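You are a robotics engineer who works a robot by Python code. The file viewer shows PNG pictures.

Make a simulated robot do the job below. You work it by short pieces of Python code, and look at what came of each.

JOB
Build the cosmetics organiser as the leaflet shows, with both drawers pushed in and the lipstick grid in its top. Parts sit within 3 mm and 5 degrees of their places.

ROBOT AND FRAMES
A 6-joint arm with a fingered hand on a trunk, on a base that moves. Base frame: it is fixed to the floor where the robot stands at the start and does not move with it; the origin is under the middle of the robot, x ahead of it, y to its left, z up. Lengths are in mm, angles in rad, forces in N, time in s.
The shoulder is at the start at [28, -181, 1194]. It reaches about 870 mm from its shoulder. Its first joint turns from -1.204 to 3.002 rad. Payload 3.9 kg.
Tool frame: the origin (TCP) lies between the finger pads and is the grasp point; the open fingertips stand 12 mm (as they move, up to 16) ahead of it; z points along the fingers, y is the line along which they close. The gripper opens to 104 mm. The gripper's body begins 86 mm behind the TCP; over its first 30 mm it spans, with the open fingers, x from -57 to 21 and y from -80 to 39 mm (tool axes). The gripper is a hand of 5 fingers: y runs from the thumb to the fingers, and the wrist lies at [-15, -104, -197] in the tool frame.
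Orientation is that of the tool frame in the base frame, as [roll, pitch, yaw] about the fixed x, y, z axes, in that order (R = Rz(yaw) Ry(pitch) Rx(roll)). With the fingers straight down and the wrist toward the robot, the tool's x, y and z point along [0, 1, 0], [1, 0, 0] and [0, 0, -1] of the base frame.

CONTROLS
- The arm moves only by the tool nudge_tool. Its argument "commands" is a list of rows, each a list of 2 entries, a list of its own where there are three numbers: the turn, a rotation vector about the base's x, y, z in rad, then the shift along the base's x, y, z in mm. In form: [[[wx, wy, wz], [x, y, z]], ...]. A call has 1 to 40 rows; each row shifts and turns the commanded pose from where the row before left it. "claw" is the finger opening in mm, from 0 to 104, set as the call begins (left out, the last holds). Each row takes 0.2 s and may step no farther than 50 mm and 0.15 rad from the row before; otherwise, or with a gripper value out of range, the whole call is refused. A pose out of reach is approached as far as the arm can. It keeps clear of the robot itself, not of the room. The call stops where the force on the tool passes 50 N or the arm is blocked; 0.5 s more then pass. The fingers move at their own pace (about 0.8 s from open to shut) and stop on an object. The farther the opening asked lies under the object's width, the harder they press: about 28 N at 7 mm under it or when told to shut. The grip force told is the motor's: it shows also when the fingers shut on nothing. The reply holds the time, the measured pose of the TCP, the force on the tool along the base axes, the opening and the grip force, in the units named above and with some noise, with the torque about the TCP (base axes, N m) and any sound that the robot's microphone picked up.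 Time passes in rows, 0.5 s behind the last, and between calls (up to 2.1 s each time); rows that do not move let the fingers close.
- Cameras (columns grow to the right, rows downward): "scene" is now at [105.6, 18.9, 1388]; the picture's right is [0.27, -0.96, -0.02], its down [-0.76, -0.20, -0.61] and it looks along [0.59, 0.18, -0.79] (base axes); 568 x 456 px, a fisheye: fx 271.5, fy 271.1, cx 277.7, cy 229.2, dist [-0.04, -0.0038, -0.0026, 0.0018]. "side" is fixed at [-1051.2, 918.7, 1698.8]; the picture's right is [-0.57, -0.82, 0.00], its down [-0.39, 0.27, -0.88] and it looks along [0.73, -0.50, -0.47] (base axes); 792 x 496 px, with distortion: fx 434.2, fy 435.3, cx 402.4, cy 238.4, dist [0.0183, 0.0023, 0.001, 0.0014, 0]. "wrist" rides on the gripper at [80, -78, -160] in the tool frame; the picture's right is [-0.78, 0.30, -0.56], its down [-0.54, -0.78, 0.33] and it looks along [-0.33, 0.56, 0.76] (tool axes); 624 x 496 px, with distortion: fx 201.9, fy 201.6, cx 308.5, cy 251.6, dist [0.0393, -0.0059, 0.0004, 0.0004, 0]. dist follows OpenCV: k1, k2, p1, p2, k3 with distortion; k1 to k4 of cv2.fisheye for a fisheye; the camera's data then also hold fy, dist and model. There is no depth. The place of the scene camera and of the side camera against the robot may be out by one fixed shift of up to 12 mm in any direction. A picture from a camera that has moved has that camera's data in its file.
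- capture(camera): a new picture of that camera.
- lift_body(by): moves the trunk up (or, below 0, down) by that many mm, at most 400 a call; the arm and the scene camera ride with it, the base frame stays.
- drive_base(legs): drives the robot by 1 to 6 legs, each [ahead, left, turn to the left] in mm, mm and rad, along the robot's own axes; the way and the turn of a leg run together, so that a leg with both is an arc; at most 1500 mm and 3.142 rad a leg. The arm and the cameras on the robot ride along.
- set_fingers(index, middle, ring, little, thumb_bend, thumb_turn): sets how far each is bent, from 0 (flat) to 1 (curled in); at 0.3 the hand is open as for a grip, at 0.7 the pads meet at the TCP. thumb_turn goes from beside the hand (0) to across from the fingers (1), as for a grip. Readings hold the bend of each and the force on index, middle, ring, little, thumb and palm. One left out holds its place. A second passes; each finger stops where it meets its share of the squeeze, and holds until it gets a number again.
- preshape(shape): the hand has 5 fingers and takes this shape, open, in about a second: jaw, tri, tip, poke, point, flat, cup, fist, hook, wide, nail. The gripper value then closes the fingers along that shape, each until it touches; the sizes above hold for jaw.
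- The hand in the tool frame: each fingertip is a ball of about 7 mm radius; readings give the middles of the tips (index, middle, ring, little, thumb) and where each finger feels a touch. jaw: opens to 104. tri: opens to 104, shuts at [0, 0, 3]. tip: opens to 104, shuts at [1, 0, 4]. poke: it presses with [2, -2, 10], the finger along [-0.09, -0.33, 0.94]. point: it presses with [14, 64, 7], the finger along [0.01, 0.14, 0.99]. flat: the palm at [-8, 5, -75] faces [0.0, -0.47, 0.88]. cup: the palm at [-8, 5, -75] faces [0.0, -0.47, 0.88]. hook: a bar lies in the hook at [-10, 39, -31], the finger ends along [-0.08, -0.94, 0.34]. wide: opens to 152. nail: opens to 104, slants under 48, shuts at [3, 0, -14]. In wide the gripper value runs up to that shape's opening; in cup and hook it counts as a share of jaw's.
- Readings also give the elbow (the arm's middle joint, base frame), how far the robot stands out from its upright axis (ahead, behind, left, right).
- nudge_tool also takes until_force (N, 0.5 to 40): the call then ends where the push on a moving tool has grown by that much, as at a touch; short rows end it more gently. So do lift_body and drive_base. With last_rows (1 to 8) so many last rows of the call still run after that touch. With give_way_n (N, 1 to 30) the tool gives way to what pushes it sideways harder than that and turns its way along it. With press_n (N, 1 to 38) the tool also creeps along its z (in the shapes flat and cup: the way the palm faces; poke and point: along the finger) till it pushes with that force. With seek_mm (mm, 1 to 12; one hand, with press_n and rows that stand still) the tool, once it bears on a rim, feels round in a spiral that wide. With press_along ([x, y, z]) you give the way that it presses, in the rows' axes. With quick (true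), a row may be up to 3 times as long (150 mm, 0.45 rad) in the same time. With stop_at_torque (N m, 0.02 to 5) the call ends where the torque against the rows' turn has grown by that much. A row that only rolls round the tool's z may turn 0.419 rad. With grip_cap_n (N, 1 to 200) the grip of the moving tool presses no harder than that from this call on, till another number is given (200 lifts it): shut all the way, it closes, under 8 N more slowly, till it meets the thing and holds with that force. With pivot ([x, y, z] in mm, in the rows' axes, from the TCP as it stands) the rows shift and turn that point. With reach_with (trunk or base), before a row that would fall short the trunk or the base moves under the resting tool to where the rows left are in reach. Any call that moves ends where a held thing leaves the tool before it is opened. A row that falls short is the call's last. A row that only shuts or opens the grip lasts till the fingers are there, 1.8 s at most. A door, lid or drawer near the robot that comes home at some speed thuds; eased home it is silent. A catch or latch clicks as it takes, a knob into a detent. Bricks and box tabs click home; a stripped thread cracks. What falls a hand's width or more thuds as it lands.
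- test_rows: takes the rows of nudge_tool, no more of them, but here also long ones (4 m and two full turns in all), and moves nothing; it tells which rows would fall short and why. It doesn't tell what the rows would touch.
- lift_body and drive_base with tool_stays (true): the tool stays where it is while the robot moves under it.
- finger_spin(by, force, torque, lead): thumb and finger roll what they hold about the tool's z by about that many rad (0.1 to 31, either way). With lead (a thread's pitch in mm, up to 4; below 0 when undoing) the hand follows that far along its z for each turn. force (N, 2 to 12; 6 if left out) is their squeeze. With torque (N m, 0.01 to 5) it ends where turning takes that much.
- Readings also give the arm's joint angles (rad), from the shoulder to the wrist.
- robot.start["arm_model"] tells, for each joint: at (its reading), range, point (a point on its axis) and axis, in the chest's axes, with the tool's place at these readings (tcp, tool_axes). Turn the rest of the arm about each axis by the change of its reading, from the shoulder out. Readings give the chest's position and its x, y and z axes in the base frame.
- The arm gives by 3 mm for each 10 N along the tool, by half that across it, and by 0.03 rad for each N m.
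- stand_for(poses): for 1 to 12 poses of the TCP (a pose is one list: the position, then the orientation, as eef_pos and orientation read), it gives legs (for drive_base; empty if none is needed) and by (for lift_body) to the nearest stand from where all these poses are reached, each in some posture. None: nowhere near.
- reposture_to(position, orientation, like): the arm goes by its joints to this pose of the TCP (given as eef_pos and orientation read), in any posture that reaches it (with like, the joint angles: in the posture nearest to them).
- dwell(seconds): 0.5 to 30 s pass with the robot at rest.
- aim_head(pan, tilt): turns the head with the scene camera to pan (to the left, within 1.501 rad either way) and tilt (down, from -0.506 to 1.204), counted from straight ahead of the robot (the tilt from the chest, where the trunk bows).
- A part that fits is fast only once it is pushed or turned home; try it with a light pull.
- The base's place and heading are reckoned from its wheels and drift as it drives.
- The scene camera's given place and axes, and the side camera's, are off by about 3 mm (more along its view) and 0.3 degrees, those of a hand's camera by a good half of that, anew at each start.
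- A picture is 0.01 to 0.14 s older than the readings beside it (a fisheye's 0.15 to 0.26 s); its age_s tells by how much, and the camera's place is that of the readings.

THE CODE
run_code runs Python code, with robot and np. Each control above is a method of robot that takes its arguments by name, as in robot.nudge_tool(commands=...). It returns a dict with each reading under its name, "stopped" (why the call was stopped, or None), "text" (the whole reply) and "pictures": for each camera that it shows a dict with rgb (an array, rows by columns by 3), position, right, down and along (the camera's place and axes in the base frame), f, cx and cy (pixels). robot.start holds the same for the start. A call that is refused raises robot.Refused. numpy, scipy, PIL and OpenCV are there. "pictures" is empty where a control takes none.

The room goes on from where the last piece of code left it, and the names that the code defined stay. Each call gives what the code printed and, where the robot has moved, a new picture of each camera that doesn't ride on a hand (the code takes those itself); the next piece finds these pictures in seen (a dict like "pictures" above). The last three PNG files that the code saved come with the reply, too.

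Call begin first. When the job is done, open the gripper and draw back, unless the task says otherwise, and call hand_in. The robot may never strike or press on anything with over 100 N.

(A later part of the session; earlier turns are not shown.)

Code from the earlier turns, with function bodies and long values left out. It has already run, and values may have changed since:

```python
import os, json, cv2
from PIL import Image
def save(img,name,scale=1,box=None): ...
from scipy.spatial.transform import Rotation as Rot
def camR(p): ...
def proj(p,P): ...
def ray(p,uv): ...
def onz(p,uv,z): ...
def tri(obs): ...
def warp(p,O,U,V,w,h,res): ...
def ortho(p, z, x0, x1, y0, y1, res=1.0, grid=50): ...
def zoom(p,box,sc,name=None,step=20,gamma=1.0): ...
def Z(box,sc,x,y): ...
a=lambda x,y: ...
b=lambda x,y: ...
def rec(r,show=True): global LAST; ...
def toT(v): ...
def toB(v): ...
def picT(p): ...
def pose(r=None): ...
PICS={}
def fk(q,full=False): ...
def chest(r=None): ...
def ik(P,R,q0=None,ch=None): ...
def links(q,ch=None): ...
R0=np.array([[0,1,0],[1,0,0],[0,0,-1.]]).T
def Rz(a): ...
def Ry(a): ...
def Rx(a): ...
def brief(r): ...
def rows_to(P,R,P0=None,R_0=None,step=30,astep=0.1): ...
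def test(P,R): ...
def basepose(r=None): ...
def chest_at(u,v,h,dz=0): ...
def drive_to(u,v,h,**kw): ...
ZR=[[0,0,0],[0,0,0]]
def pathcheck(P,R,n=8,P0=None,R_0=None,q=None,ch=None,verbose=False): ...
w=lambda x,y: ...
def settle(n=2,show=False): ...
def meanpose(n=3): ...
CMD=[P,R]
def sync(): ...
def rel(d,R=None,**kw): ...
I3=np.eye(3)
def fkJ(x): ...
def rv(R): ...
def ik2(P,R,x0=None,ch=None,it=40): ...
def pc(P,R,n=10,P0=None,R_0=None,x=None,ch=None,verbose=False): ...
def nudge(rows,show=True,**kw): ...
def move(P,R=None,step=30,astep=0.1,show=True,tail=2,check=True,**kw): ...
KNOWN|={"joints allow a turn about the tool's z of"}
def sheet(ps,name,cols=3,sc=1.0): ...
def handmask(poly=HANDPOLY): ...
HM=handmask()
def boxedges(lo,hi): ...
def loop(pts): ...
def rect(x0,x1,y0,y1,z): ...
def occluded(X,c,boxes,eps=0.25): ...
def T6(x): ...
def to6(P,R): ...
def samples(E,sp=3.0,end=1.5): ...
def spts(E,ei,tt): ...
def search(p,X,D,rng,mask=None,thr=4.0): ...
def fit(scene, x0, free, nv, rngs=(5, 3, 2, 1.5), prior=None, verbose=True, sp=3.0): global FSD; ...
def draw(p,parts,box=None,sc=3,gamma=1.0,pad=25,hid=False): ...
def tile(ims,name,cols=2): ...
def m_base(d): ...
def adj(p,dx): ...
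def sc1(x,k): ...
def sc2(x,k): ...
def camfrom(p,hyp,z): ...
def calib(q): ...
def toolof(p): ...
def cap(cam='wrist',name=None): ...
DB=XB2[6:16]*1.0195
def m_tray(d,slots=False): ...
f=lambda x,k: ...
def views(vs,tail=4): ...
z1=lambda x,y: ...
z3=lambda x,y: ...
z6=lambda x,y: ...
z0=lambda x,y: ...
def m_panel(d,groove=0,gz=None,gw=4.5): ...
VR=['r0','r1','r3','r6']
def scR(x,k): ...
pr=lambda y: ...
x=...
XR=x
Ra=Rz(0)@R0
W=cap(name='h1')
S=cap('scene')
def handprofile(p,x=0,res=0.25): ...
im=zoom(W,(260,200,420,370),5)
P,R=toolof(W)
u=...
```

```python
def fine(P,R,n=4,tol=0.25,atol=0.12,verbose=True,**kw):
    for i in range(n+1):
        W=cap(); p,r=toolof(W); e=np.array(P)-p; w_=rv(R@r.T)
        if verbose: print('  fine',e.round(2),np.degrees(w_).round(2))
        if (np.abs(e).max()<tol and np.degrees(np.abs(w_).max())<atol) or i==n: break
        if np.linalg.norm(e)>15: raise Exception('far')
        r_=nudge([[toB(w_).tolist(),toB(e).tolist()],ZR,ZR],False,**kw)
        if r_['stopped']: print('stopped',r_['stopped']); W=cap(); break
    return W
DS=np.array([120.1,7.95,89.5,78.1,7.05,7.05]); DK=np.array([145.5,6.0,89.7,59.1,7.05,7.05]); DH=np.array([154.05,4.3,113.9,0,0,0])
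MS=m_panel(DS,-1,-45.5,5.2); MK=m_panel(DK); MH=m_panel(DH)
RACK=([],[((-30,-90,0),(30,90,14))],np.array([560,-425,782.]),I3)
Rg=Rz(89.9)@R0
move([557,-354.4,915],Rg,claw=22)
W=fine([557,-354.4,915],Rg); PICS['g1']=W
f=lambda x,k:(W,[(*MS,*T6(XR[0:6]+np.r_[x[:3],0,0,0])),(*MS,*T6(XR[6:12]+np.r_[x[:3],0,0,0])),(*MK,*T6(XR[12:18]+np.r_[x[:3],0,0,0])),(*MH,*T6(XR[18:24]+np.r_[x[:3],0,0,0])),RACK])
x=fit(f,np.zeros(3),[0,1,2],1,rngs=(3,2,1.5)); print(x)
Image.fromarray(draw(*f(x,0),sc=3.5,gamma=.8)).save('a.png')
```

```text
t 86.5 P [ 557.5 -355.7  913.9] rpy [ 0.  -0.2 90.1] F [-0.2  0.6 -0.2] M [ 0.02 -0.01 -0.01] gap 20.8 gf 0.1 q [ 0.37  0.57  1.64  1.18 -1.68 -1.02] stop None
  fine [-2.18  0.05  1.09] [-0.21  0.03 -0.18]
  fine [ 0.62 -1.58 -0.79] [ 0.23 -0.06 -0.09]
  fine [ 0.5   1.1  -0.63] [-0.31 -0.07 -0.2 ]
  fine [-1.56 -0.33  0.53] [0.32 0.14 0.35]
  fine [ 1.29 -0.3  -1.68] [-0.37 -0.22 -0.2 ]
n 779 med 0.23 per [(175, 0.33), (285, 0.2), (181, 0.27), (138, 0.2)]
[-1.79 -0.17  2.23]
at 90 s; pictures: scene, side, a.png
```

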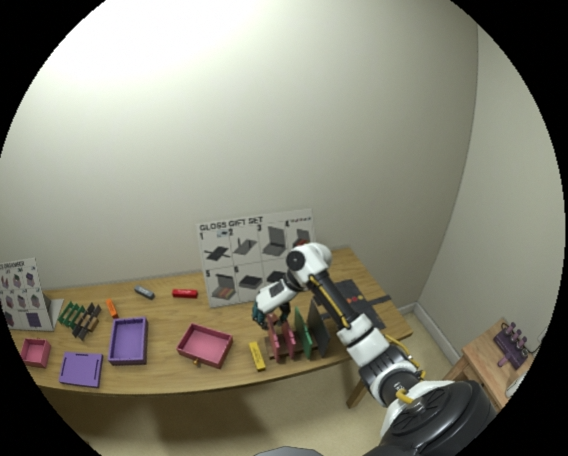

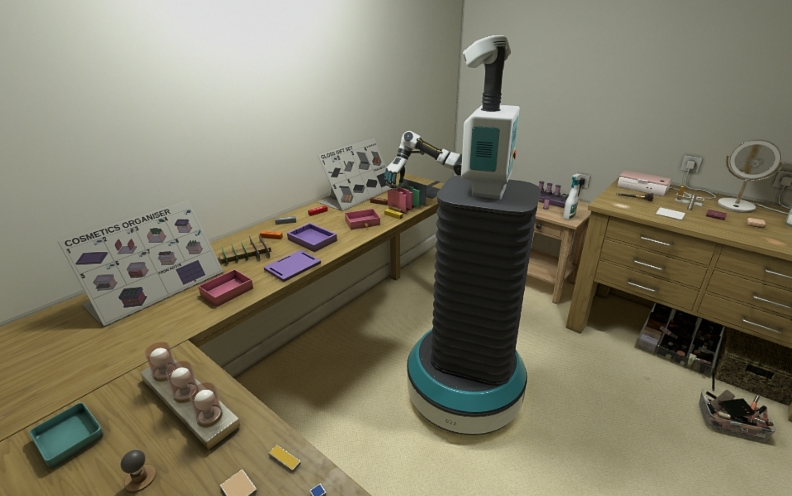

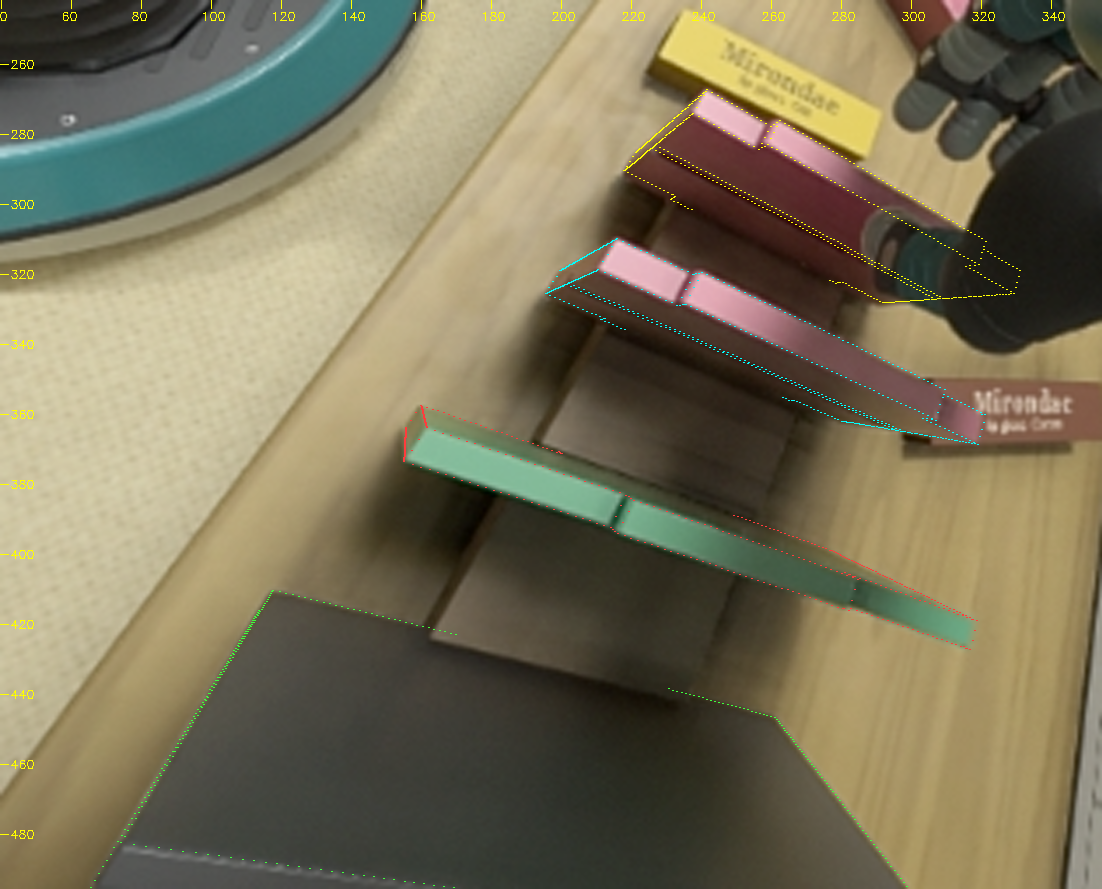

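```python
def rackfit(W,x0=np.zeros(6)):
    f=lambda x,k:(adj(W,x),[(*MS,*T6(XR[0:6])),(*MS,*T6(XR[6:12])),(*MK,*T6(XR[12:18])),(*MH,*T6(XR[18:24])),RACK])
    x=fit(f,x0,range(3),1,rngs=(3,2),verbose=False); x=fit(f,x,range(6),1,rngs=(2,1.5),verbose=False); return adj(W,x)
log=[]
for d in [(0,0,0),(0,0,0),(0,0.3,0),(0,0.3,0),(0,0.3,0),(0,0.3,0),(0,-0.3,0),(0,-0.3,0),(0,-0.6,0),(0,0,-1),(0,0,-1),(0,0,-1),(1,0,0),(0,0,0)]:
    nudge([[[0,0,0],toB(d).tolist()],ZR,ZR],False); W=cap(); V=rackfit(W)
    log.append(W)
    o=np.array([557,-354,915.])
    print(d,'cmd',(CMD[0]-o).round(2),'tool',(pose()[0]-o).round(2),'cam',(toolof(W)[0]-o).round(2),'vis',(toolof(V)[0]-o).round(2),'rot t/c/v',np.degrees(rv(pose()[1]@Rg.T)).round(2),np.degrees(rv(toolof(W)[1]@Rg.T)).round(2),np.degrees(rv(toolof(V)[1]@Rg.T)).round(2))
```

```text
(0, 0, 0) cmd [-2.62 -1.15  0.2 ] tool [ 0.25 -0.13  1.9 ] cam [-1.21 -0.11  1.86] vis [ 0.26 -0.12  0.14] rot t/c/v [0.38 0.17 0.08] [0.34 0.22 0.18] [0.49 0.04 0.22]
(0, 0, 0) cmd [-2.62 -1.15  0.2 ] tool [ 0.25 -0.13  1.9 ] cam [-1.3  -0.08  1.76] vis [ 0.2  -0.1   0.11] rot t/c/v [0.38 0.17 0.08] [0.34 0.22 0.18] [0.49 0.04 0.23]
(0, 0.3, 0) cmd [-2.62 -0.85  0.2 ] tool [ 0.25 -0.13  1.9 ] cam [-1.31 -0.07  1.86] vis [ 0.21 -0.09  0.13] rot t/c/v [0.38 0.17 0.08] [0.35 0.21 0.18] [0.49 0.04 0.23]
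(0, 0.3, 0) cmd [-2.62 -0.55  0.2 ] tool [ 0.25 -0.13  1.9 ] cam [-1.21 -0.11  1.86] vis [ 0.18 -0.12  0.21] rot t/c/v [0.38 0.17 0.08] [0.34 0.22 0.18] [0.5  0.02 0.23]
(0, 0.3, 0) cmd [-2.62 -0.25  0.2 ] tool [-2.04 -0.81  1.4 ] cam [0.11 0.37 1.26] vis [-0.4   0.62  0.61] rot t/c/v [0.38 0.17 0.08] [0.37 0.24 0.05] [0.5  0.03 0.22]
(0, 0.3, 0) cmd [-2.62  0.05  0.2 ] tool [-1.71  0.66  0.6 ] cam [0.99 0.71 0.59] vis [-0.02  1.14 -0.28] rot t/c/v [0.38 0.17 0.08] [0.31 0.16 0.23] [0.5  0.07 0.24]
(0, -0.3, 0) cmd [-2.62 -0.25  0.2 ] tool [-1.64  0.53  0.7 ] cam [0.94 0.51 0.69] vis [-0.04  1.16 -0.22] rot t/c/v [0.38 0.17 0.08] [0.31 0.16 0.23] [0.5  0.05 0.24]
(0, -0.3, 0) cmd [-2.62 -0.55  0.2 ] tool [-1.54  0.19  1.  ] cam [1.09 0.25 0.99] vis [0.15 0.7  0.04] rot t/c/v [0.38 0.17 0.08] [0.31 0.16 0.22] [0.48 0.05 0.23]
(0, -0.6, 0) cmd [-2.62 -1.15  0.2 ] tool [-1.77 -2.03  0.5 ] cam [-0.16  0.41  1.51] vis [-0.45 -0.86 -0.52] rot t/c/v [0.38 0.17 0.08] [0.35 0.12 0.06] [0.49 0.05 0.23]
(0, 0, -1) cmd [-2.62 -1.15 -0.8 ] tool [-0.1  -0.24 -1.3 ] cam [-0.4  -0.24  0.4 ] vis [-0.5  -0.45 -0.97] rot t/c/v [0.38 0.17 0.13] [0.3  0.21 0.2 ] [0.51 0.07 0.23]
(0, 0, -1) cmd [-2.62 -1.15 -1.8 ] tool [-0.33 -0.69 -2.5 ] cam [0.67 0.14 0.64] vis [-0.13  0.08 -1.54] rot t/c/v [0.38 0.17 0.19] [0.44 0.17 0.06] [0.54 0.05 0.23]
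(0, 0, -1) cmd [-2.62 -1.15 -2.8 ] tool [-1.36 -1.32 -1.8 ] cam [-0.8  -0.13 -3.79] vis [-0.35 -0.4  -2.78] rot t/c/v [0.38 0.17 0.19] [0.36 0.12 0.25] [0.51 0.08 0.24]
(1, 0, 0) cmd [-1.62 -1.15 -2.8 ] tool [ 0.09 -1.02 -1.2 ] cam [ 1.06 -0.68 -0.96] vis [ 0.45 -0.24 -2.85] rot t/c/v [0.38 0.17 0.19] [0.33 0.15 0.15] [0.49 0.03 0.23]
(0, 0, 0) cmd [-1.62 -1.15 -2.8 ] tool [ 0.02 -0.9  -1.1 ] cam [ 1.02 -0.51 -0.83] vis [ 0.45 -0.07 -2.73] rot t/c/v [0.38 0.17 0.19] [0.34 0.13 0.16] [0.5  0.02 0.23]
at 100 s; pictures: scene, side
```

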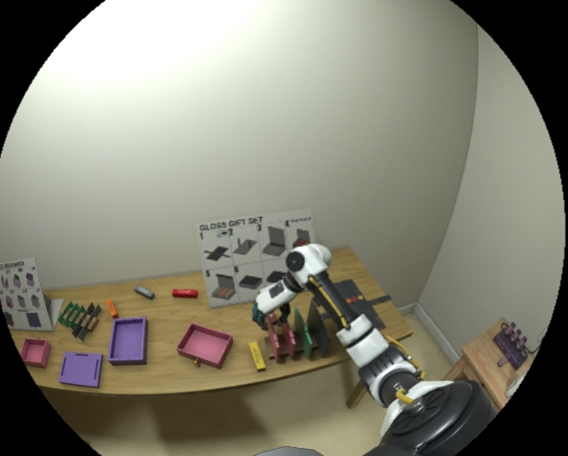

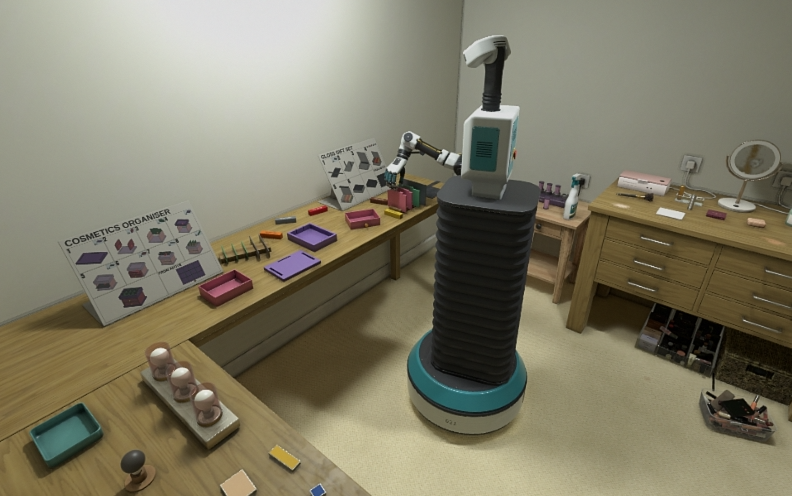

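```python
def rebase(V):
    # declare the vision-derived tool pose to be the commanded one
    CMD[0],CMD[1]=toolof(V)
def nudge(rows,show=True,**kw):
    off=CMD[0]-pose()[0]
    r=rec(robot.nudge_tool(commands=rows,**kw),show)
    P=CMD[0].copy(); R=CMD[1].copy()
    for w_,d_ in rows:
        P=P+toT(d_); R=Rot.from_rotvec(toT(w_)).as_matrix()@R
    extra=[l for l in r['text'].split('\n') if l.split(':')[0] not in KNOWN]
    if extra and show: print('   !!',extra)
    r['extra']=extra
    short=any('out of reach' in e for e in extra)
    if short: print('   SHORT',extra); r['stopped']=r['stopped'] or 'short'
    if r['stopped'] or any(k in kw for k in('press_n','give_way_n')): CMD[0],CMD[1]=pose()
    else: CMD[0]=P; CMD[1]=R
    return r
def fing(): print('tips',LAST['fingertips'],'ff',LAST['finger forces'],'bend',LAST['bend'])
rebase(V)
move([557,-354.0,895],Rg)
move([557,-354.0,865],Rg,step=5,until_force=3); fing()
W=cap(); V=rackfit(W); print(toolof(V)[0])
zoom(W,(170,220,400,400),5,'a.png',gamma=0.8)
```

```text
t 100.3 P [ 557.5 -353.2  894.7] rpy [ 0.2  0.3 89.4] F [-0.8  0.2 -0.3] M [-0.03 -0.01 -0.03] gap 21.8 gf 0.1 q [ 0.35  0.54  1.61  1.13 -1.66 -1.04] stop None
t 102.1 P [ 556.3 -355.9  865. ] rpy [ 0.2  0.3 89.4] F [-0.2  0.1 -0.1] M [0.01 0.03 0.02] gap 21.8 gf 0.0 q [ 0.34  0.51  1.54  1.1  -1.62 -1.12] stop None
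tips [[6.4, 17.6, 4.1], [-11.1, 18.2, 4.1], [-26.9, 18.8, -0.1], [-42.6, 20.7, -12.0], [0.4, -18.9, 2.7]] ff [0.0, 0.0, 0.0, 0.0, 0.0, 0.0] bend [0.61, 0.62, 0.61, 0.61, 0.61, 1.0]
[ 558.   -355.11  864.87]
at 102 s; pictures: scene, side, a.png
```

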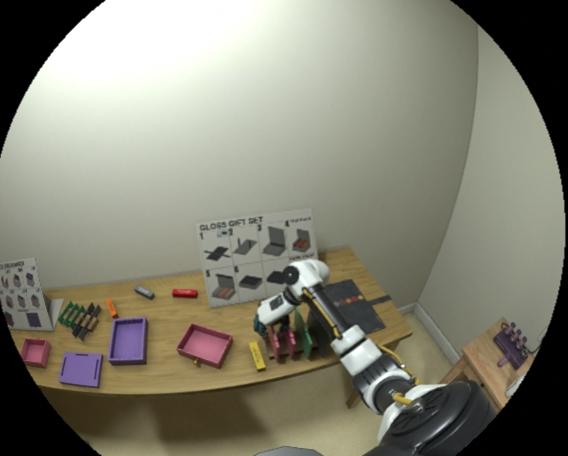

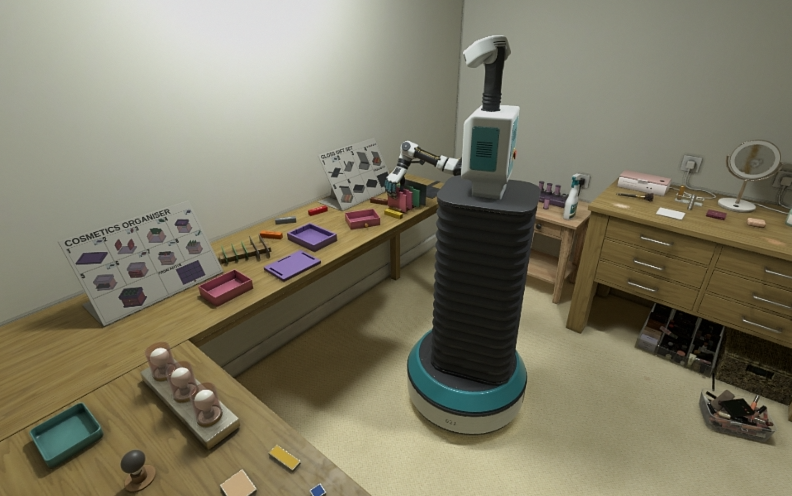

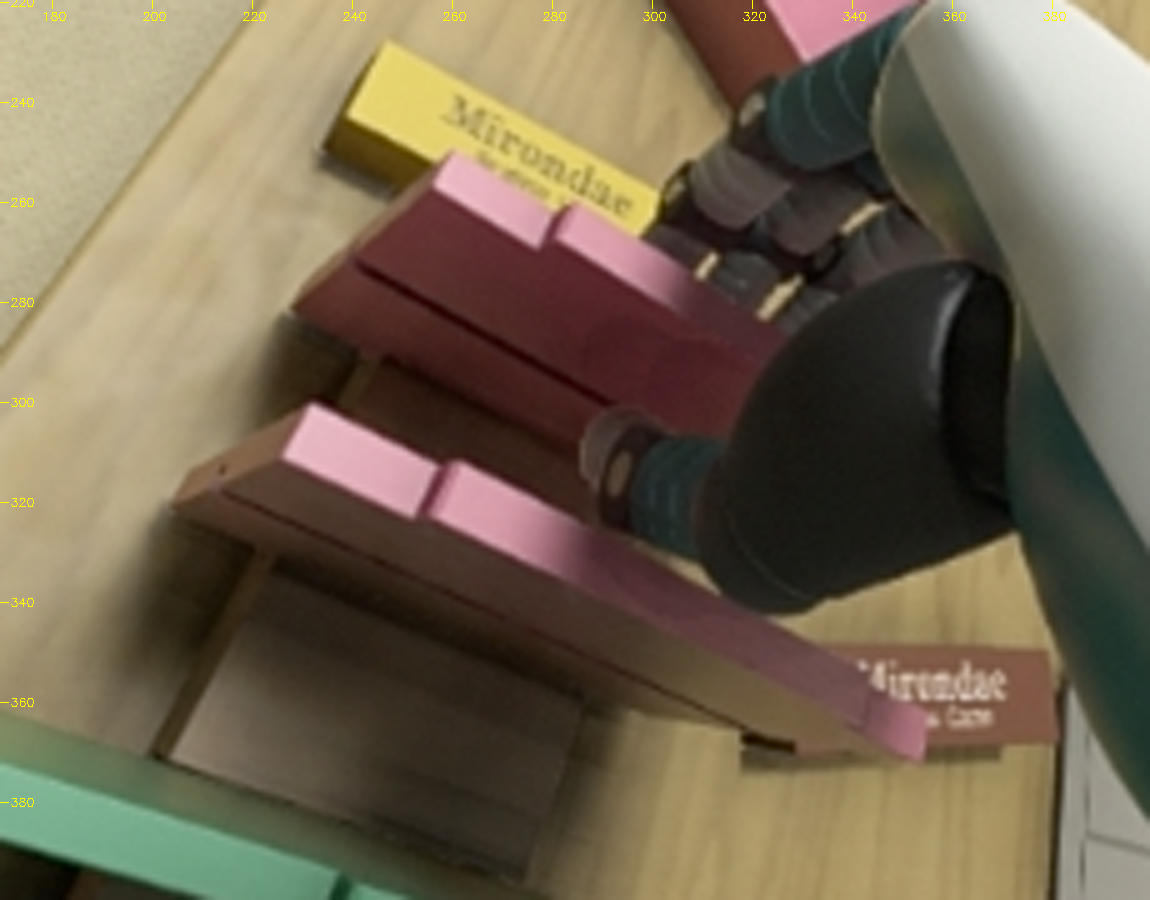

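```python
rel([0,0.7,0],show=False)
nudge([ZR]*5,claw=0); fing()
W1=cap()
rel([0,0,25],step=5,until_force=8); fing()
rel([0,0,110],step=20); fing()
W=cap(name='ih1')
def inhand_init(Wg,Vg,X):
    # part pose in the tool frame, from a vision-fixed view at the grasp
    P,R=toolof(Vg); p,r=T6(X); return to6(R.T@(p-P),R.T@r)
def inT(W,xh):
    P,R=toolof(W); p,r=T6(xh); return P+R@p,R@r
xh0=inhand_init(W,V,XR[0:6]); print(xh0)
Image.fromarray(draw(W,[(*MS,*inT(W,xh0))],sc=6,gamma=.8)).save('a.png')
```

```text
t 105.2 P [ 557.6 -354.2  865.4] rpy [ 0.4  0.3 90. ] F [-0.2 -0.  -0.1] M [-0.    0.09  0.19] gap 0.2 gf 28.1 q [ 0.35  0.5   1.54  1.1  -1.63 -1.12] stop None
   touch [[7.5, 2.7, 4.2], [-10.3, 1.0, 4.2], [-27.3, 0.0, 0.5], [-42.7, -0.6, -11.5], [1.0, -6.2, 2.3]]
   !! ['touch: [[7.5, 2.7, 4.2], [-10.3, 1.0, 4.2], [-27.3, 0.0, 0.5], [-42.7, -0.6, -11.5], [1.0, -6.2, 2.3]]']
tips [[7.1, 5.4, 3.9], [-9.9, 5.5, 3.5], [-27.1, 4.9, 0.6], [-43.0, 4.4, -12.0], [1.4, -11.3, 3.1]] ff [15.2, 5.9, 4.3, 2.7, 27.6, 0.0] bend [0.7, 0.7, 0.71, 0.71, 0.67, 1.0]
t 106.8 P [ 555.6 -354.4  890.6] rpy [ 0.1  0.4 89.7] F [-0.4 -0.3 -2.3] M [ 0.05  0.05 -0.01] gap 0.1 gf 28.3 q [ 0.35  0.53  1.61  1.13 -1.66 -1.05] stop None
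   touch [[6.7, 2.5, 5.0], [-9.8, 0.3, 2.6], [-26.0, -2.1, -1.1], [-40.8, -3.3, -12.9], [1.8, -5.6, 2.7]]
   !! ['touch: [[6.7, 2.5, 5.0], [-9.8, 0.3, 2.6], [-26.0, -2.1, -1.1], [-40.8, -3.3, -12.9], [1.8, -5.6, 2.7]]']
tips [[7.1, 6.9, 5.2], [-11.0, 4.9, 3.1], [-26.8, 3.9, -0.4], [-42.2, 3.5, -12.9], [2.2, -9.7, 2.6]] ff [17.3, 5.2, 2.6, 0.5, 25.4, 0.0] bend [0.68, 0.7, 0.71, 0.72, 0.67, 1.0]
t 108.7 P [ 556.9 -354.2 1001. ] rpy [ 0.3  0.4 89.6] F [-0.2  0.7 -0.6] M [0.01 0.02 0.02] gap 0.1 gf 28.2 q [ 0.46  0.65  1.78  1.29 -1.79 -0.82] stop None
   touch [[6.9, 3.2, 4.2], [-10.5, 1.0, 3.4], [-26.8, -1.6, -1.0], [-41.2, -3.0, -11.9], [0.3, -6.6, 3.3]]
   !! ['touch: [[6.9, 3.2, 4.2], [-10.5, 1.0, 3.4], [-26.8, -1.6, -1.0], [-41.2, -3.0, -11.9], [0.3, -6.6, 3.3]]']
tips [[7.1, 6.9, 5.2], [-11.0, 4.9, 3.1], [-27.2, 4.5, -0.6], [-41.6, 2.8, -12.1], [0.7, -10.2, 2.1]] ff [18.7, 5.7, 2.1, 1.1, 27.5, 0.1] bend [0.68, 0.7, 0.71, 0.72, 0.67, 1.0]
[  -2.62    0.71  -14.51 -178.93    0.3   179.7 ]
at 109 s; pictures: scene, side, a.png
```

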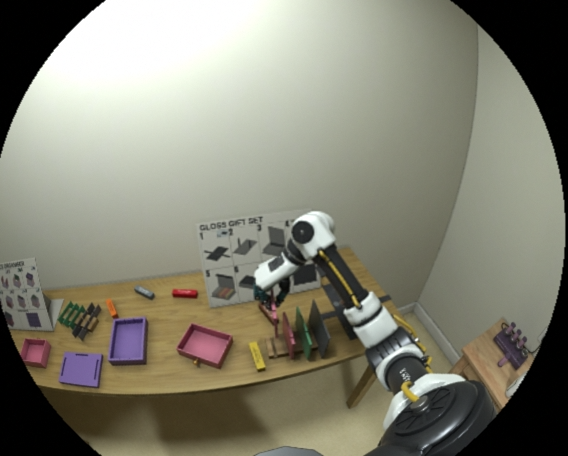

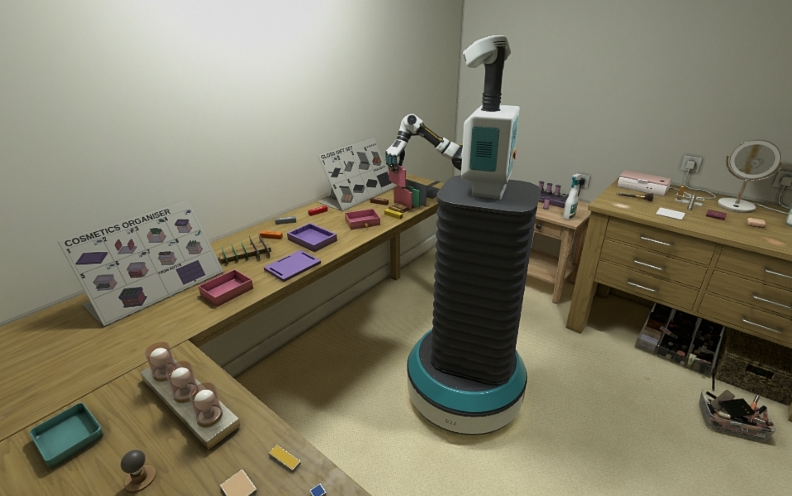

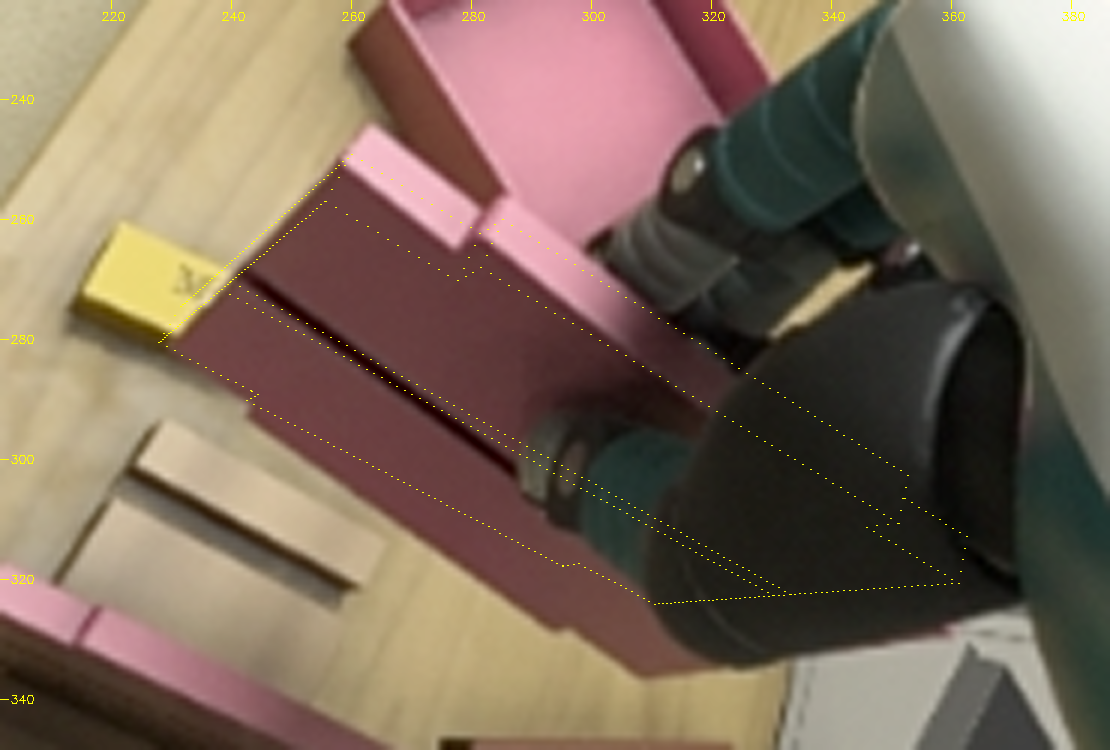

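```python
KNOWN|={'touch'}
def brief(r):
    P,R=pose(r); e=Rot.from_matrix(R@R0.T).as_euler('xyz',degrees=True)
    print('t',r.get('clock'),'P',P.round(1),'rpy',e.round(1),'F',toT(r['force']).round(1),'M',toT(r['moment']).round(2),'gap',r['finger_gap'],'gf',r['grasp_force'],'stop',r['stopped'])
def score(p,parts,j=0,thr=8):
    E,Bx,P,R=parts[j]; ei,tt=samples(E,3); X,D=spts(E,ei,tt); X=X@R.T+P; D=D@R.T
    ok,tg,n,wt=search(p,X,D,1.5,p.get('mask',HM if p['rgb'].shape[1]==624 else None),thr)
    for (_,B2,P2,R2) in parts: ok&=~occluded((X-P2)@R2,R2.T@(p['position']-P2),B2)
    d=np.abs(((proj(p,X)-tg)*n).sum(1)); return float((wt*np.exp(-(d/0.5)**2))[ok].sum())
def dpose(x,P0,R0_,c=np.zeros(3)):
    # small change x (mm, deg rotvec) of a pose, turning about c
    dR=Rot.from_rotvec(np.radians(x[3:6])).as_matrix(); return c+dR@(P0-c)+x[:3],dR@R0_
def fit_inhand(W,M,xh0,starts=((0,0,0),),others=[],rngs=(5,3,2,1.5),verbose=True,pw=0.0):
    P,R=toolof(W); p0,r0=T6(xh0); best=None
    def f(x,k):
        p,r=dpose(x,p0,r0); return W,[(*M,P+R@p,R@r)]+[([],o[1],o[2],o[3]) for o in others]
    pr=(lambda y:y*pw) if pw else None
    for st in starts:
        x=fit(f,np.r_[0,0,0,st],range(6),1,rngs=rngs,verbose=False,prior=pr); sc=score(*f(x,0))
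        if best is None or sc>best[0]: best=(sc,x)
    x=fit(f,best[1],range(6),1,rngs=(1.5,),verbose=verbose,prior=pr)
    if verbose: print('score',round(best[0]),'change',x,'sd',FSD)
    return to6(*dpose(x,p0,r0))
xh=fit_inhand(W,MS,xh0,[(0,0,7),(3,0,7),(-3,0,7),(0,0,4)]); print(xh)
Image.fromarray(draw(W,[(*MS,*inT(W,xh))],sc=6,gamma=.8)).save('a.png')
```

```text
n 155 med 0.12 per [(155, 0.12)]
score 125 change [-0.4   0.66  5.07  4.93 -1.96  8.44] sd [0.52 1.34 2.76 0.42 0.31 0.33]
[  -2.7     2.26   -9.43  176.28    2.58 -171.98]
at 109 s; pictures: a.png
```

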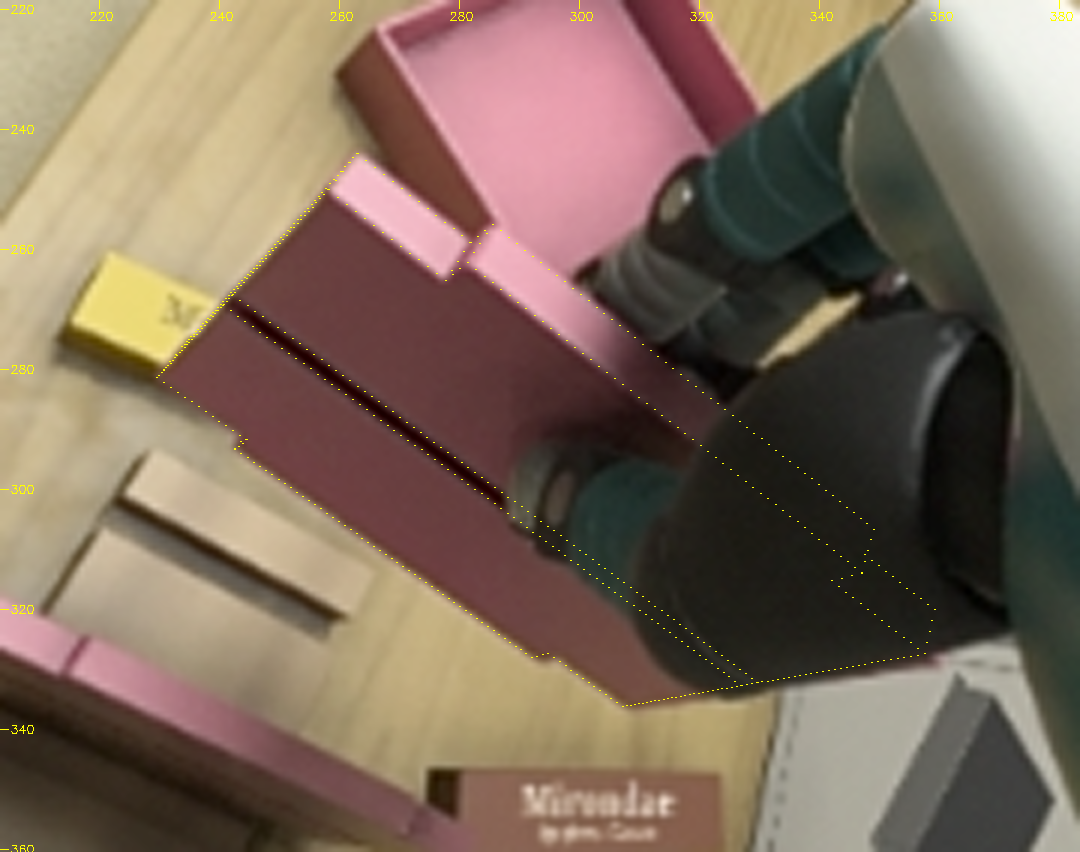

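```python
POLYC=np.array([(287,296),(292,292),(305,294),(318,295),(322,287),(330,280),(318,279),(305,272),(299,265),(303,259),(311,254),(313,246),(320,243),(350,214),(382,212),(500,295),(624,320),(624,496),(465,496),(420,420),(418,402),(385,375),(371,340),(369,322),(362,324),(345,329),(328,334),(315,331),(309,322),(298,313),(292,311),(287,303)])
def mk(poly,d=3):
    m=np.zeros((496,624),np.uint8); cv2.fillPoly(m,[poly.astype(np.int32)],1); m[:4]=1; return cv2.dilate(m,np.ones((d,d),np.uint8))
HMC=mk(POLYC)
def fit_inhand(W,M,xh0,starts=((0,0,0),),others=[],rngs=(5,3,2,1.5),verbose=True,pw=0.0,mid=None,mw=1.0,nax=1):
    P,R=toolof(W); p0,r0=T6(xh0); best=None
    def f(x,k):
        p,r=dpose(x,p0,r0); return W,[(*M,P+R@p,R@r)]+[([],o[1],o[2],o[3]) for o in others]
    def pr(y):
        p,r=dpose(y,p0,r0); return np.r_[y*pw, 0 if mid is None else mw*((np.array(mid)-p)@r[:,nax])]
    for st in starts:
        x=fit(f,np.r_[0,0,0,st],range(6),1,rngs=rngs,verbose=False,prior=pr); sc=score(*f(x,0))
        if best is None or sc>best[0]: best=(sc,x)
    x=fit(f,best[1],range(6),1,rngs=(1.5,),verbose=verbose,prior=pr)
    if verbose: print('score',round(best[0]),'change',x,'sd',FSD,'mid err',pr(x)[-1].round(2))
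    return to6(*dpose(x,p0,r0))
W['mask']=HMC
xa=fit_inhand(W,MS,xh,rngs=(3,2,1.5),mid=(0,-2.2,3),mw=0.001); print(xa)
xb=fit_inhand(W,MS,xh,rngs=(3,2,1.5),mid=(0,-2.2,3),mw=0.6); print(xb)
# panel height free, with the contact prior
P,R=toolof(W)
def f(x,k):
    p,r=dpose(x,*T6(xb)); d=DS.copy(); d[2]=x[6]; d[5]=x[7]; return W,[(*m_panel(d,-1,x[8],x[9]),P+R@p,R@r)]
def pr(y):
    p,r=dpose(y,*T6(xb)); return np.r_[0.6*((np.array((0,-2.2,3))-p)@r[:,1])]
x=fit(f,np.r_[np.zeros(6),89.5,7,-45.5,5],range(10),1,rngs=(2,1.5),prior=pr); print(x,FSD)
im1=draw(*f(x,0),sc=5,gamma=.8)
f2=lambda x,k:(W,[(*MS,*T6(XR[6:12]+x)),(*MK,*T6(XR[12:18]+x)),(*MH,*T6(XR[18:24]+x))])
x2=fit(f2,np.zeros(6),[0,1,2,5],1); print('rack',x2)
tile([im1,draw(*f2(x2,0),sc=4)],'a.png')
```

```text
n 207 med 0.13 per [(207, 0.13)]
score 169 change [ 0.57 -2.15 -4.08 -0.71 -0.09 -0.01] sd [0.22 0.24 0.55 0.13 0.23 0.17] mid err -0.0
[  -2.11   -0.01  -13.55  177.      2.57 -171.96]
n 208 med 0.12 per [(208, 0.12)]
score 169 change [ 0.59 -2.12 -4.03 -0.69 -0.13  0.02] sd [0.2  0.24 0.56 0.13 0.21 0.17] mid err -0.98
[  -2.09    0.02  -13.49  176.99    2.61 -171.93]
n 207 med 0.1 per [(207, 0.1)]
[  0.02  -0.1   -0.23  -0.08  -0.    -0.08  89.78   7.17 -45.35   5.09] [0.23 0.28 0.75 0.38 0.32 0.22 1.7  0.92 0.71 0.47]
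n 709 med 0.23 per [(253, 0.33), (189, 0.23), (267, 0.21)]
rack [-3.47 -0.51  2.28  0.    0.   -2.18]
at 109 s; pictures: a.png
```

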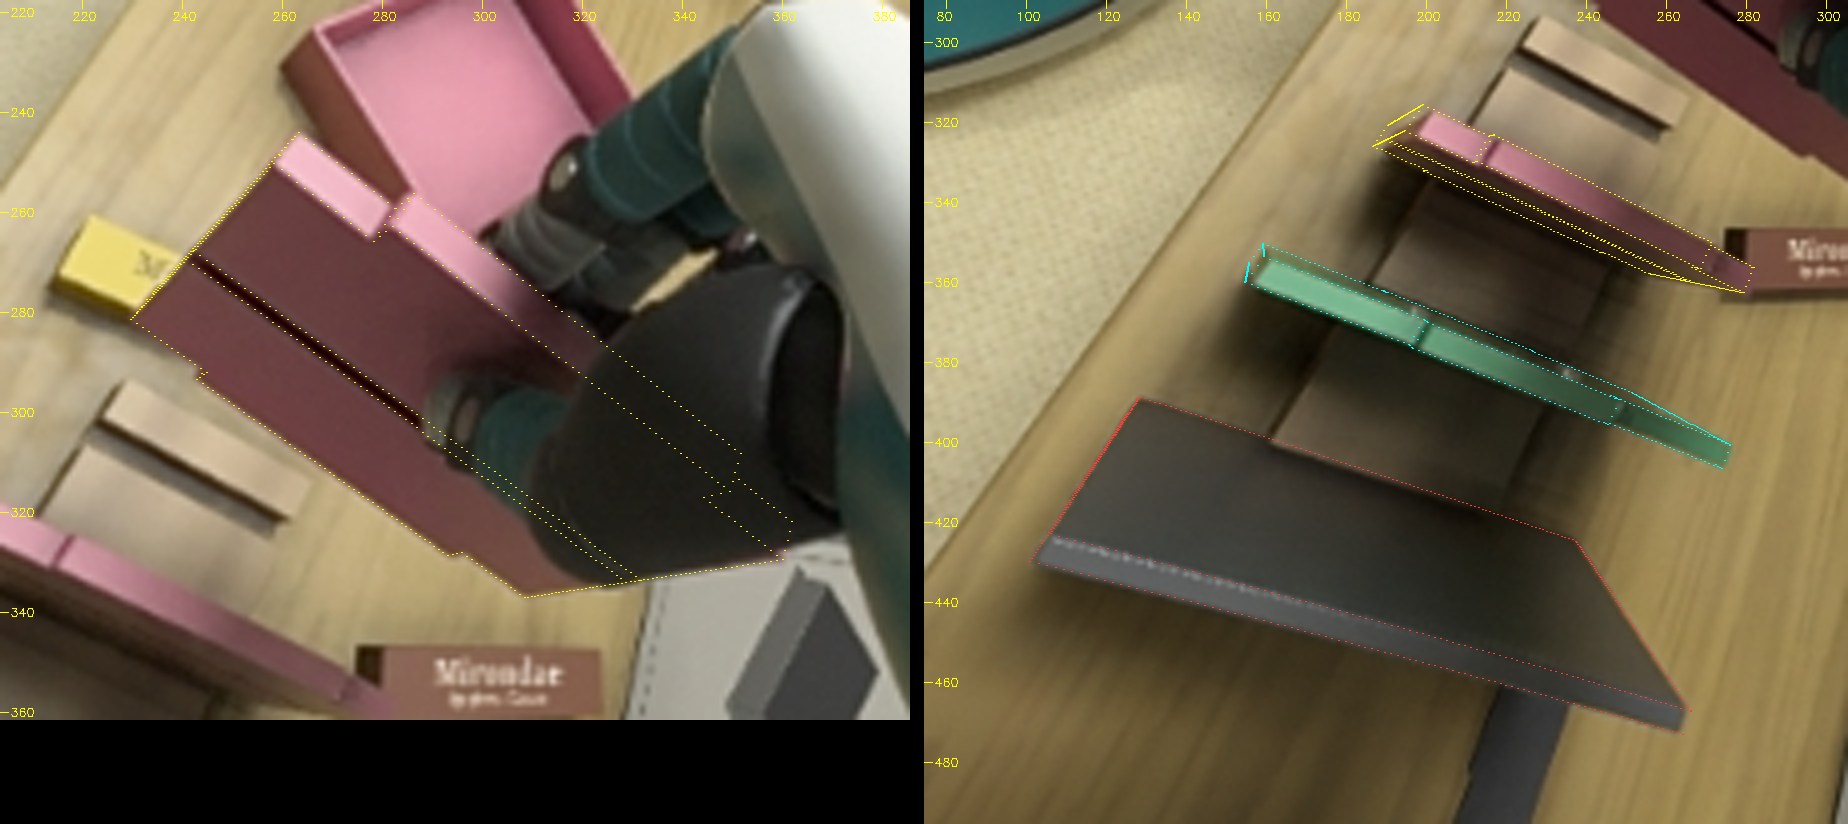

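```python
DS=np.array([120.05,8.0,90,78.05,7.0,7.0]); MS=m_panel(DS,-1,-45.1,5.1); DK[2]=90; MK=m_panel(DK)
xh=xb
DB[2]=12; MB=m_base(DB); MBT=(MB[0][:16],MB[1])
def comp(A,B): return A[0]+A[1]@B[0],A[1]@B[1]
def inv(A): return -A[1].T@A[0],A[1].T
def toolfor(part,xh): return comp(part,inv(T6(xh)))
def go(u,v,h):
    drive_to(u,v,h); settle(2); CMD[0],CMD[1]=pose()
go(-60,400,20)
rec(robot.aim_head(pan=-0.4,tilt=0.85),False)
XBASE=np.array([531,313.8,796,0,0,-1.03])
tgt=comp(T6(XBASE),(np.array([0,76.7,90+40.]),I3)); Pt,Rt=toolfor(tgt,xh); print(Pt,pc(Pt,Rt))
move(Pt+[0,0,40],Rt); move(Pt,Rt)
W=cap(); W['mask']=HMC
Image.fromarray(draw(W,[(*MS,*inT(W,xh)),(*MBT,*T6(XBASE))],sc=4,gamma=.8)).save('a.png')
```

```text
t 113.0 P [ 480.1  275.3 1000.1] rpy [ 0.2  0.3 90.5] F [-0.2  0.3 -1.5] M [-0.03  0.01  0.  ] gap 0.1 gf 28.0 stop None
base [-64.2 399.5  21. ]
[529.71 390.93 912.62] {'err': 0.01, 'mar': 0.18, 'sv': 86.21, 'ez': 1055.86, 'x': array([ 0.71,  0.24,  1.19,  0.91, -1.75, -1.22]), 'elbow': array([ 254.,  246., 1071.])}
t 116.5 P [528.1 393.4 954. ] rpy [ 2.2 -3.2 97.1] F [-0.4 -0.1 -0.7] M [-0.05 -0.02  0.  ] gap 0.1 gf 28.6 stop None
t 117.4 P [529.5 392.4 913. ] rpy [ 2.3 -3.2 97.2] F [-0.6 -0.5 -0.7] M [0.02 0.03 0.02] gap 0.1 gf 28.1 stop None
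at 117 s; pictures: scene, side, a.png
```

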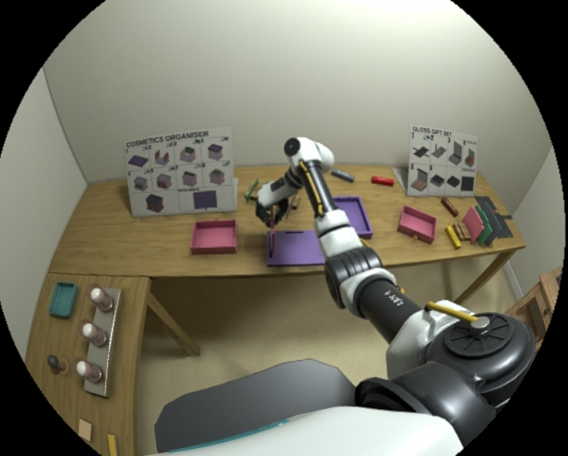

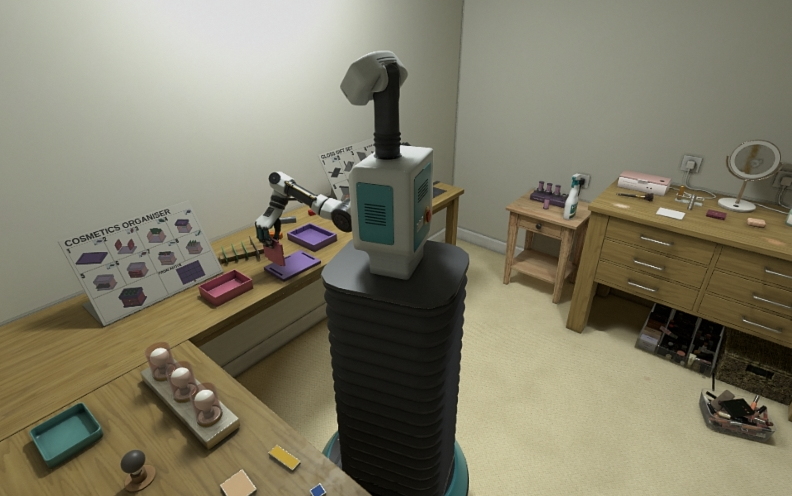

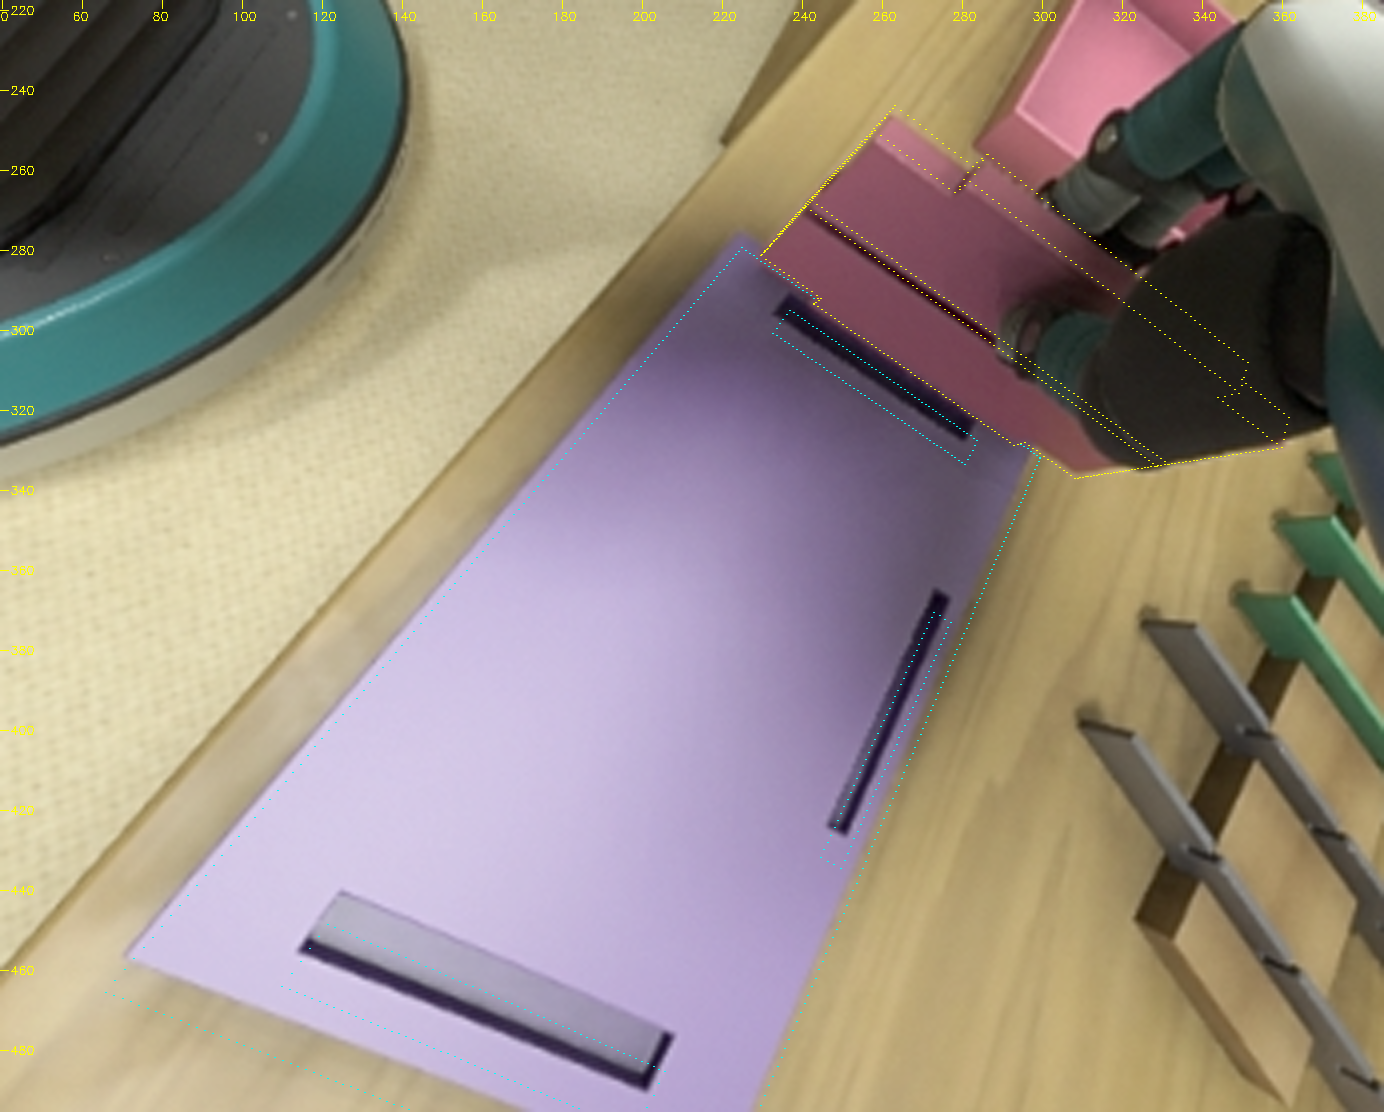

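```python
def fit_obj(W,M,X0,others=[],wide=0,verbose=True,tw=3.0,extra=None,rngs=(4,2.5,1.5)):
    # M: model or list of (model, pose in object frame). roll/pitch held near level by a prior.
    Ms=M if isinstance(M,list) else [(M,(np.zeros(3),I3))]
    def f(x,k): return W,[(*m,*comp(T6(x),o)) for m,o in Ms]+[([],o[1],o[2],o[3]) for o in others]
    pr=lambda y:(y[3:5]-X0[3:5]*0)*tw
    x=np.array(X0,float); x[3:5]=0
    if wide:
        # coarse search on a grid by edge strength
        g=cv2.GaussianBlur(W['rgb'].astype(np.float32),(0,0),1.5); gx=cv2.Sobel(g,-1,1,0); gy=cv2.Sobel(g,-1,0,1)
        XX=[];DD=[]; parts=f(x,0)[1]
        for E,Bx,P,R in parts:
            if not len(E): continue
            ei,tt=samples(E,4); X,D=spts(E,ei,tt); X=X@R.T+P; ok=np.ones(len(X),bool)
            for (_,B2,P2,R2) in parts: ok&=~occluded((X-P2)@R2,R2.T@(W['position']-P2),B2)
            XX.append(X[ok]); DD.append((D@R.T)[ok])
        XX=np.vstack(XX); DD=np.vstack(DD); mask=W.get('mask',HM); best=(-1,)
        for yaw in np.arange(-3,3.1,1.5):
            Xr=(XX-x[:3])@Rz(yaw).T+x[:3]; t=proj(W,Xr+DD)-proj(W,Xr); t/=np.linalg.norm(t,axis=1)[:,None]+1e-9
            for du in np.arange(-wide,wide+.1,2):
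                for dv in np.arange(-wide,wide+.1,2):
                    uv=proj(W,Xr+[du,dv,0]).round().astype(int); ok=(uv[:,0]>0)&(uv[:,0]<g.shape[1])&(uv[:,1]>0)&(uv[:,1]<g.shape[0]); uv=uv[ok]; tt=t[ok]
                    v=np.linalg.norm(-gx[uv[:,1],uv[:,0]]*tt[:,1:2]+gy[uv[:,1],uv[:,0]]*tt[:,0:1],axis=1)
                    sc=(np.minimum(v,80)*(mask[uv[:,1],uv[:,0]]==0)).sum()
                    if sc>best[0]: best=(sc,du,dv,yaw)
        x+=[best[1],best[2],0,0,0,best[3]]
    x=fit(f,x,[0,1,2,5],1,rngs=rngs[:1],verbose=False)
    x=fit(f,x,range(6),1,rngs=rngs[1:],verbose=verbose,prior=pr)
    if verbose: print('obj',x,'sd',FSD)
    return x
class Job: pass
J=Job()
def measure(wide=0,show='a.png',sc=4,verbose=True,box=None,starts=((0,0,0),),gamma=0.8):
    W=cap(); W['mask']=J.mask; J.W=W
    # keep the world consistent with the command: put the camera where the command says, tilt from the reading
    P,R=toolof(W); W['position']=W['position']+(CMD[0]-P); CMD[1]=R
    oth=[(*m,*comp(T6(J.X),o)) for m,o in J.fixed]
    J.xh=fit_inhand(W,J.M,J.xh,starts=starts,others=oth,rngs=(3,2,1.5),mid=J.mid,mw=J.mw,pw=J.pw,verbose=verbose,nax=J.nax)
    held=(*J.M,*inT(W,J.xh))
    J.X=fit_obj(W,J.fixed,J.X,others=[held],wide=wide,verbose=verbose)
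    J.rel=comp(inv(comp(T6(J.X),J.goal)),inT(W,J.xh))
    e=J.rel[0]+J.rel[1]@J.ref-J.ref
    print('xh',J.xh,'\nREL at ref',e,'rot',np.degrees(rv(J.rel[1])))
    if show: Image.fromarray(draw(W,[held]+[(*m,*comp(T6(J.X),o)) for m,o in J.fixed],box=box,sc=sc,gamma=gamma)).save(show)
    return e
def aim(off,rot=(0,0,0)):
    g=comp(T6(J.X),J.goal); loc=dpose(np.r_[off,rot],np.zeros(3),I3,J.ref)
    return toolfor(comp(g,loc),J.xh)
J.mask=HMC; J.X=XBASE.copy(); J.fixed=[(MBT,(np.zeros(3),I3))]; J.M=MS; J.xh=xh; J.mid=(0,-1.4,3); J.mw=0.6; J.pw=0.02; J.nax=1
J.goal=(np.array([0,76.7,90.]),I3); J.ref=np.array([0,0,-97.])
measure(wide=14,starts=((0,0,0),(-2,0,0),(0,0,-2))); fing()
```

```text
n 209 med 0.13 per [(209, 0.13)]
score 160 change [ 0.13 -0.63 -0.15 -0.2   0.08 -1.51] sd [0.2  0.31 0.75 0.14 0.23 0.19] mid err -0.12
n 301 med 0.15 per [(301, 0.15)]
obj [527.52 316.31 796.45   0.08   0.32  -0.28] sd [0.12 0.13 0.23 0.3  0.3  0.1 ]
xh [  -1.97   -0.6   -13.63  177.18    2.51 -173.43] 
REL at ref [ 3.95 -2.87 39.58] rot [ 0.03 -0.09  0.83]
tips [[5.4, 6.1, 5.1], [-9.7, 6.1, 3.5], [-26.6, 3.6, 0.4], [-41.9, 3.2, -11.6], [-0.3, -11.2, 2.2]] ff [18.7, 4.8, 2.4, 1.6, 27.5, 0.0] bend [0.69, 0.7, 0.71, 0.72, 0.67, 1.0]
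at 117 s; pictures: a.png
```

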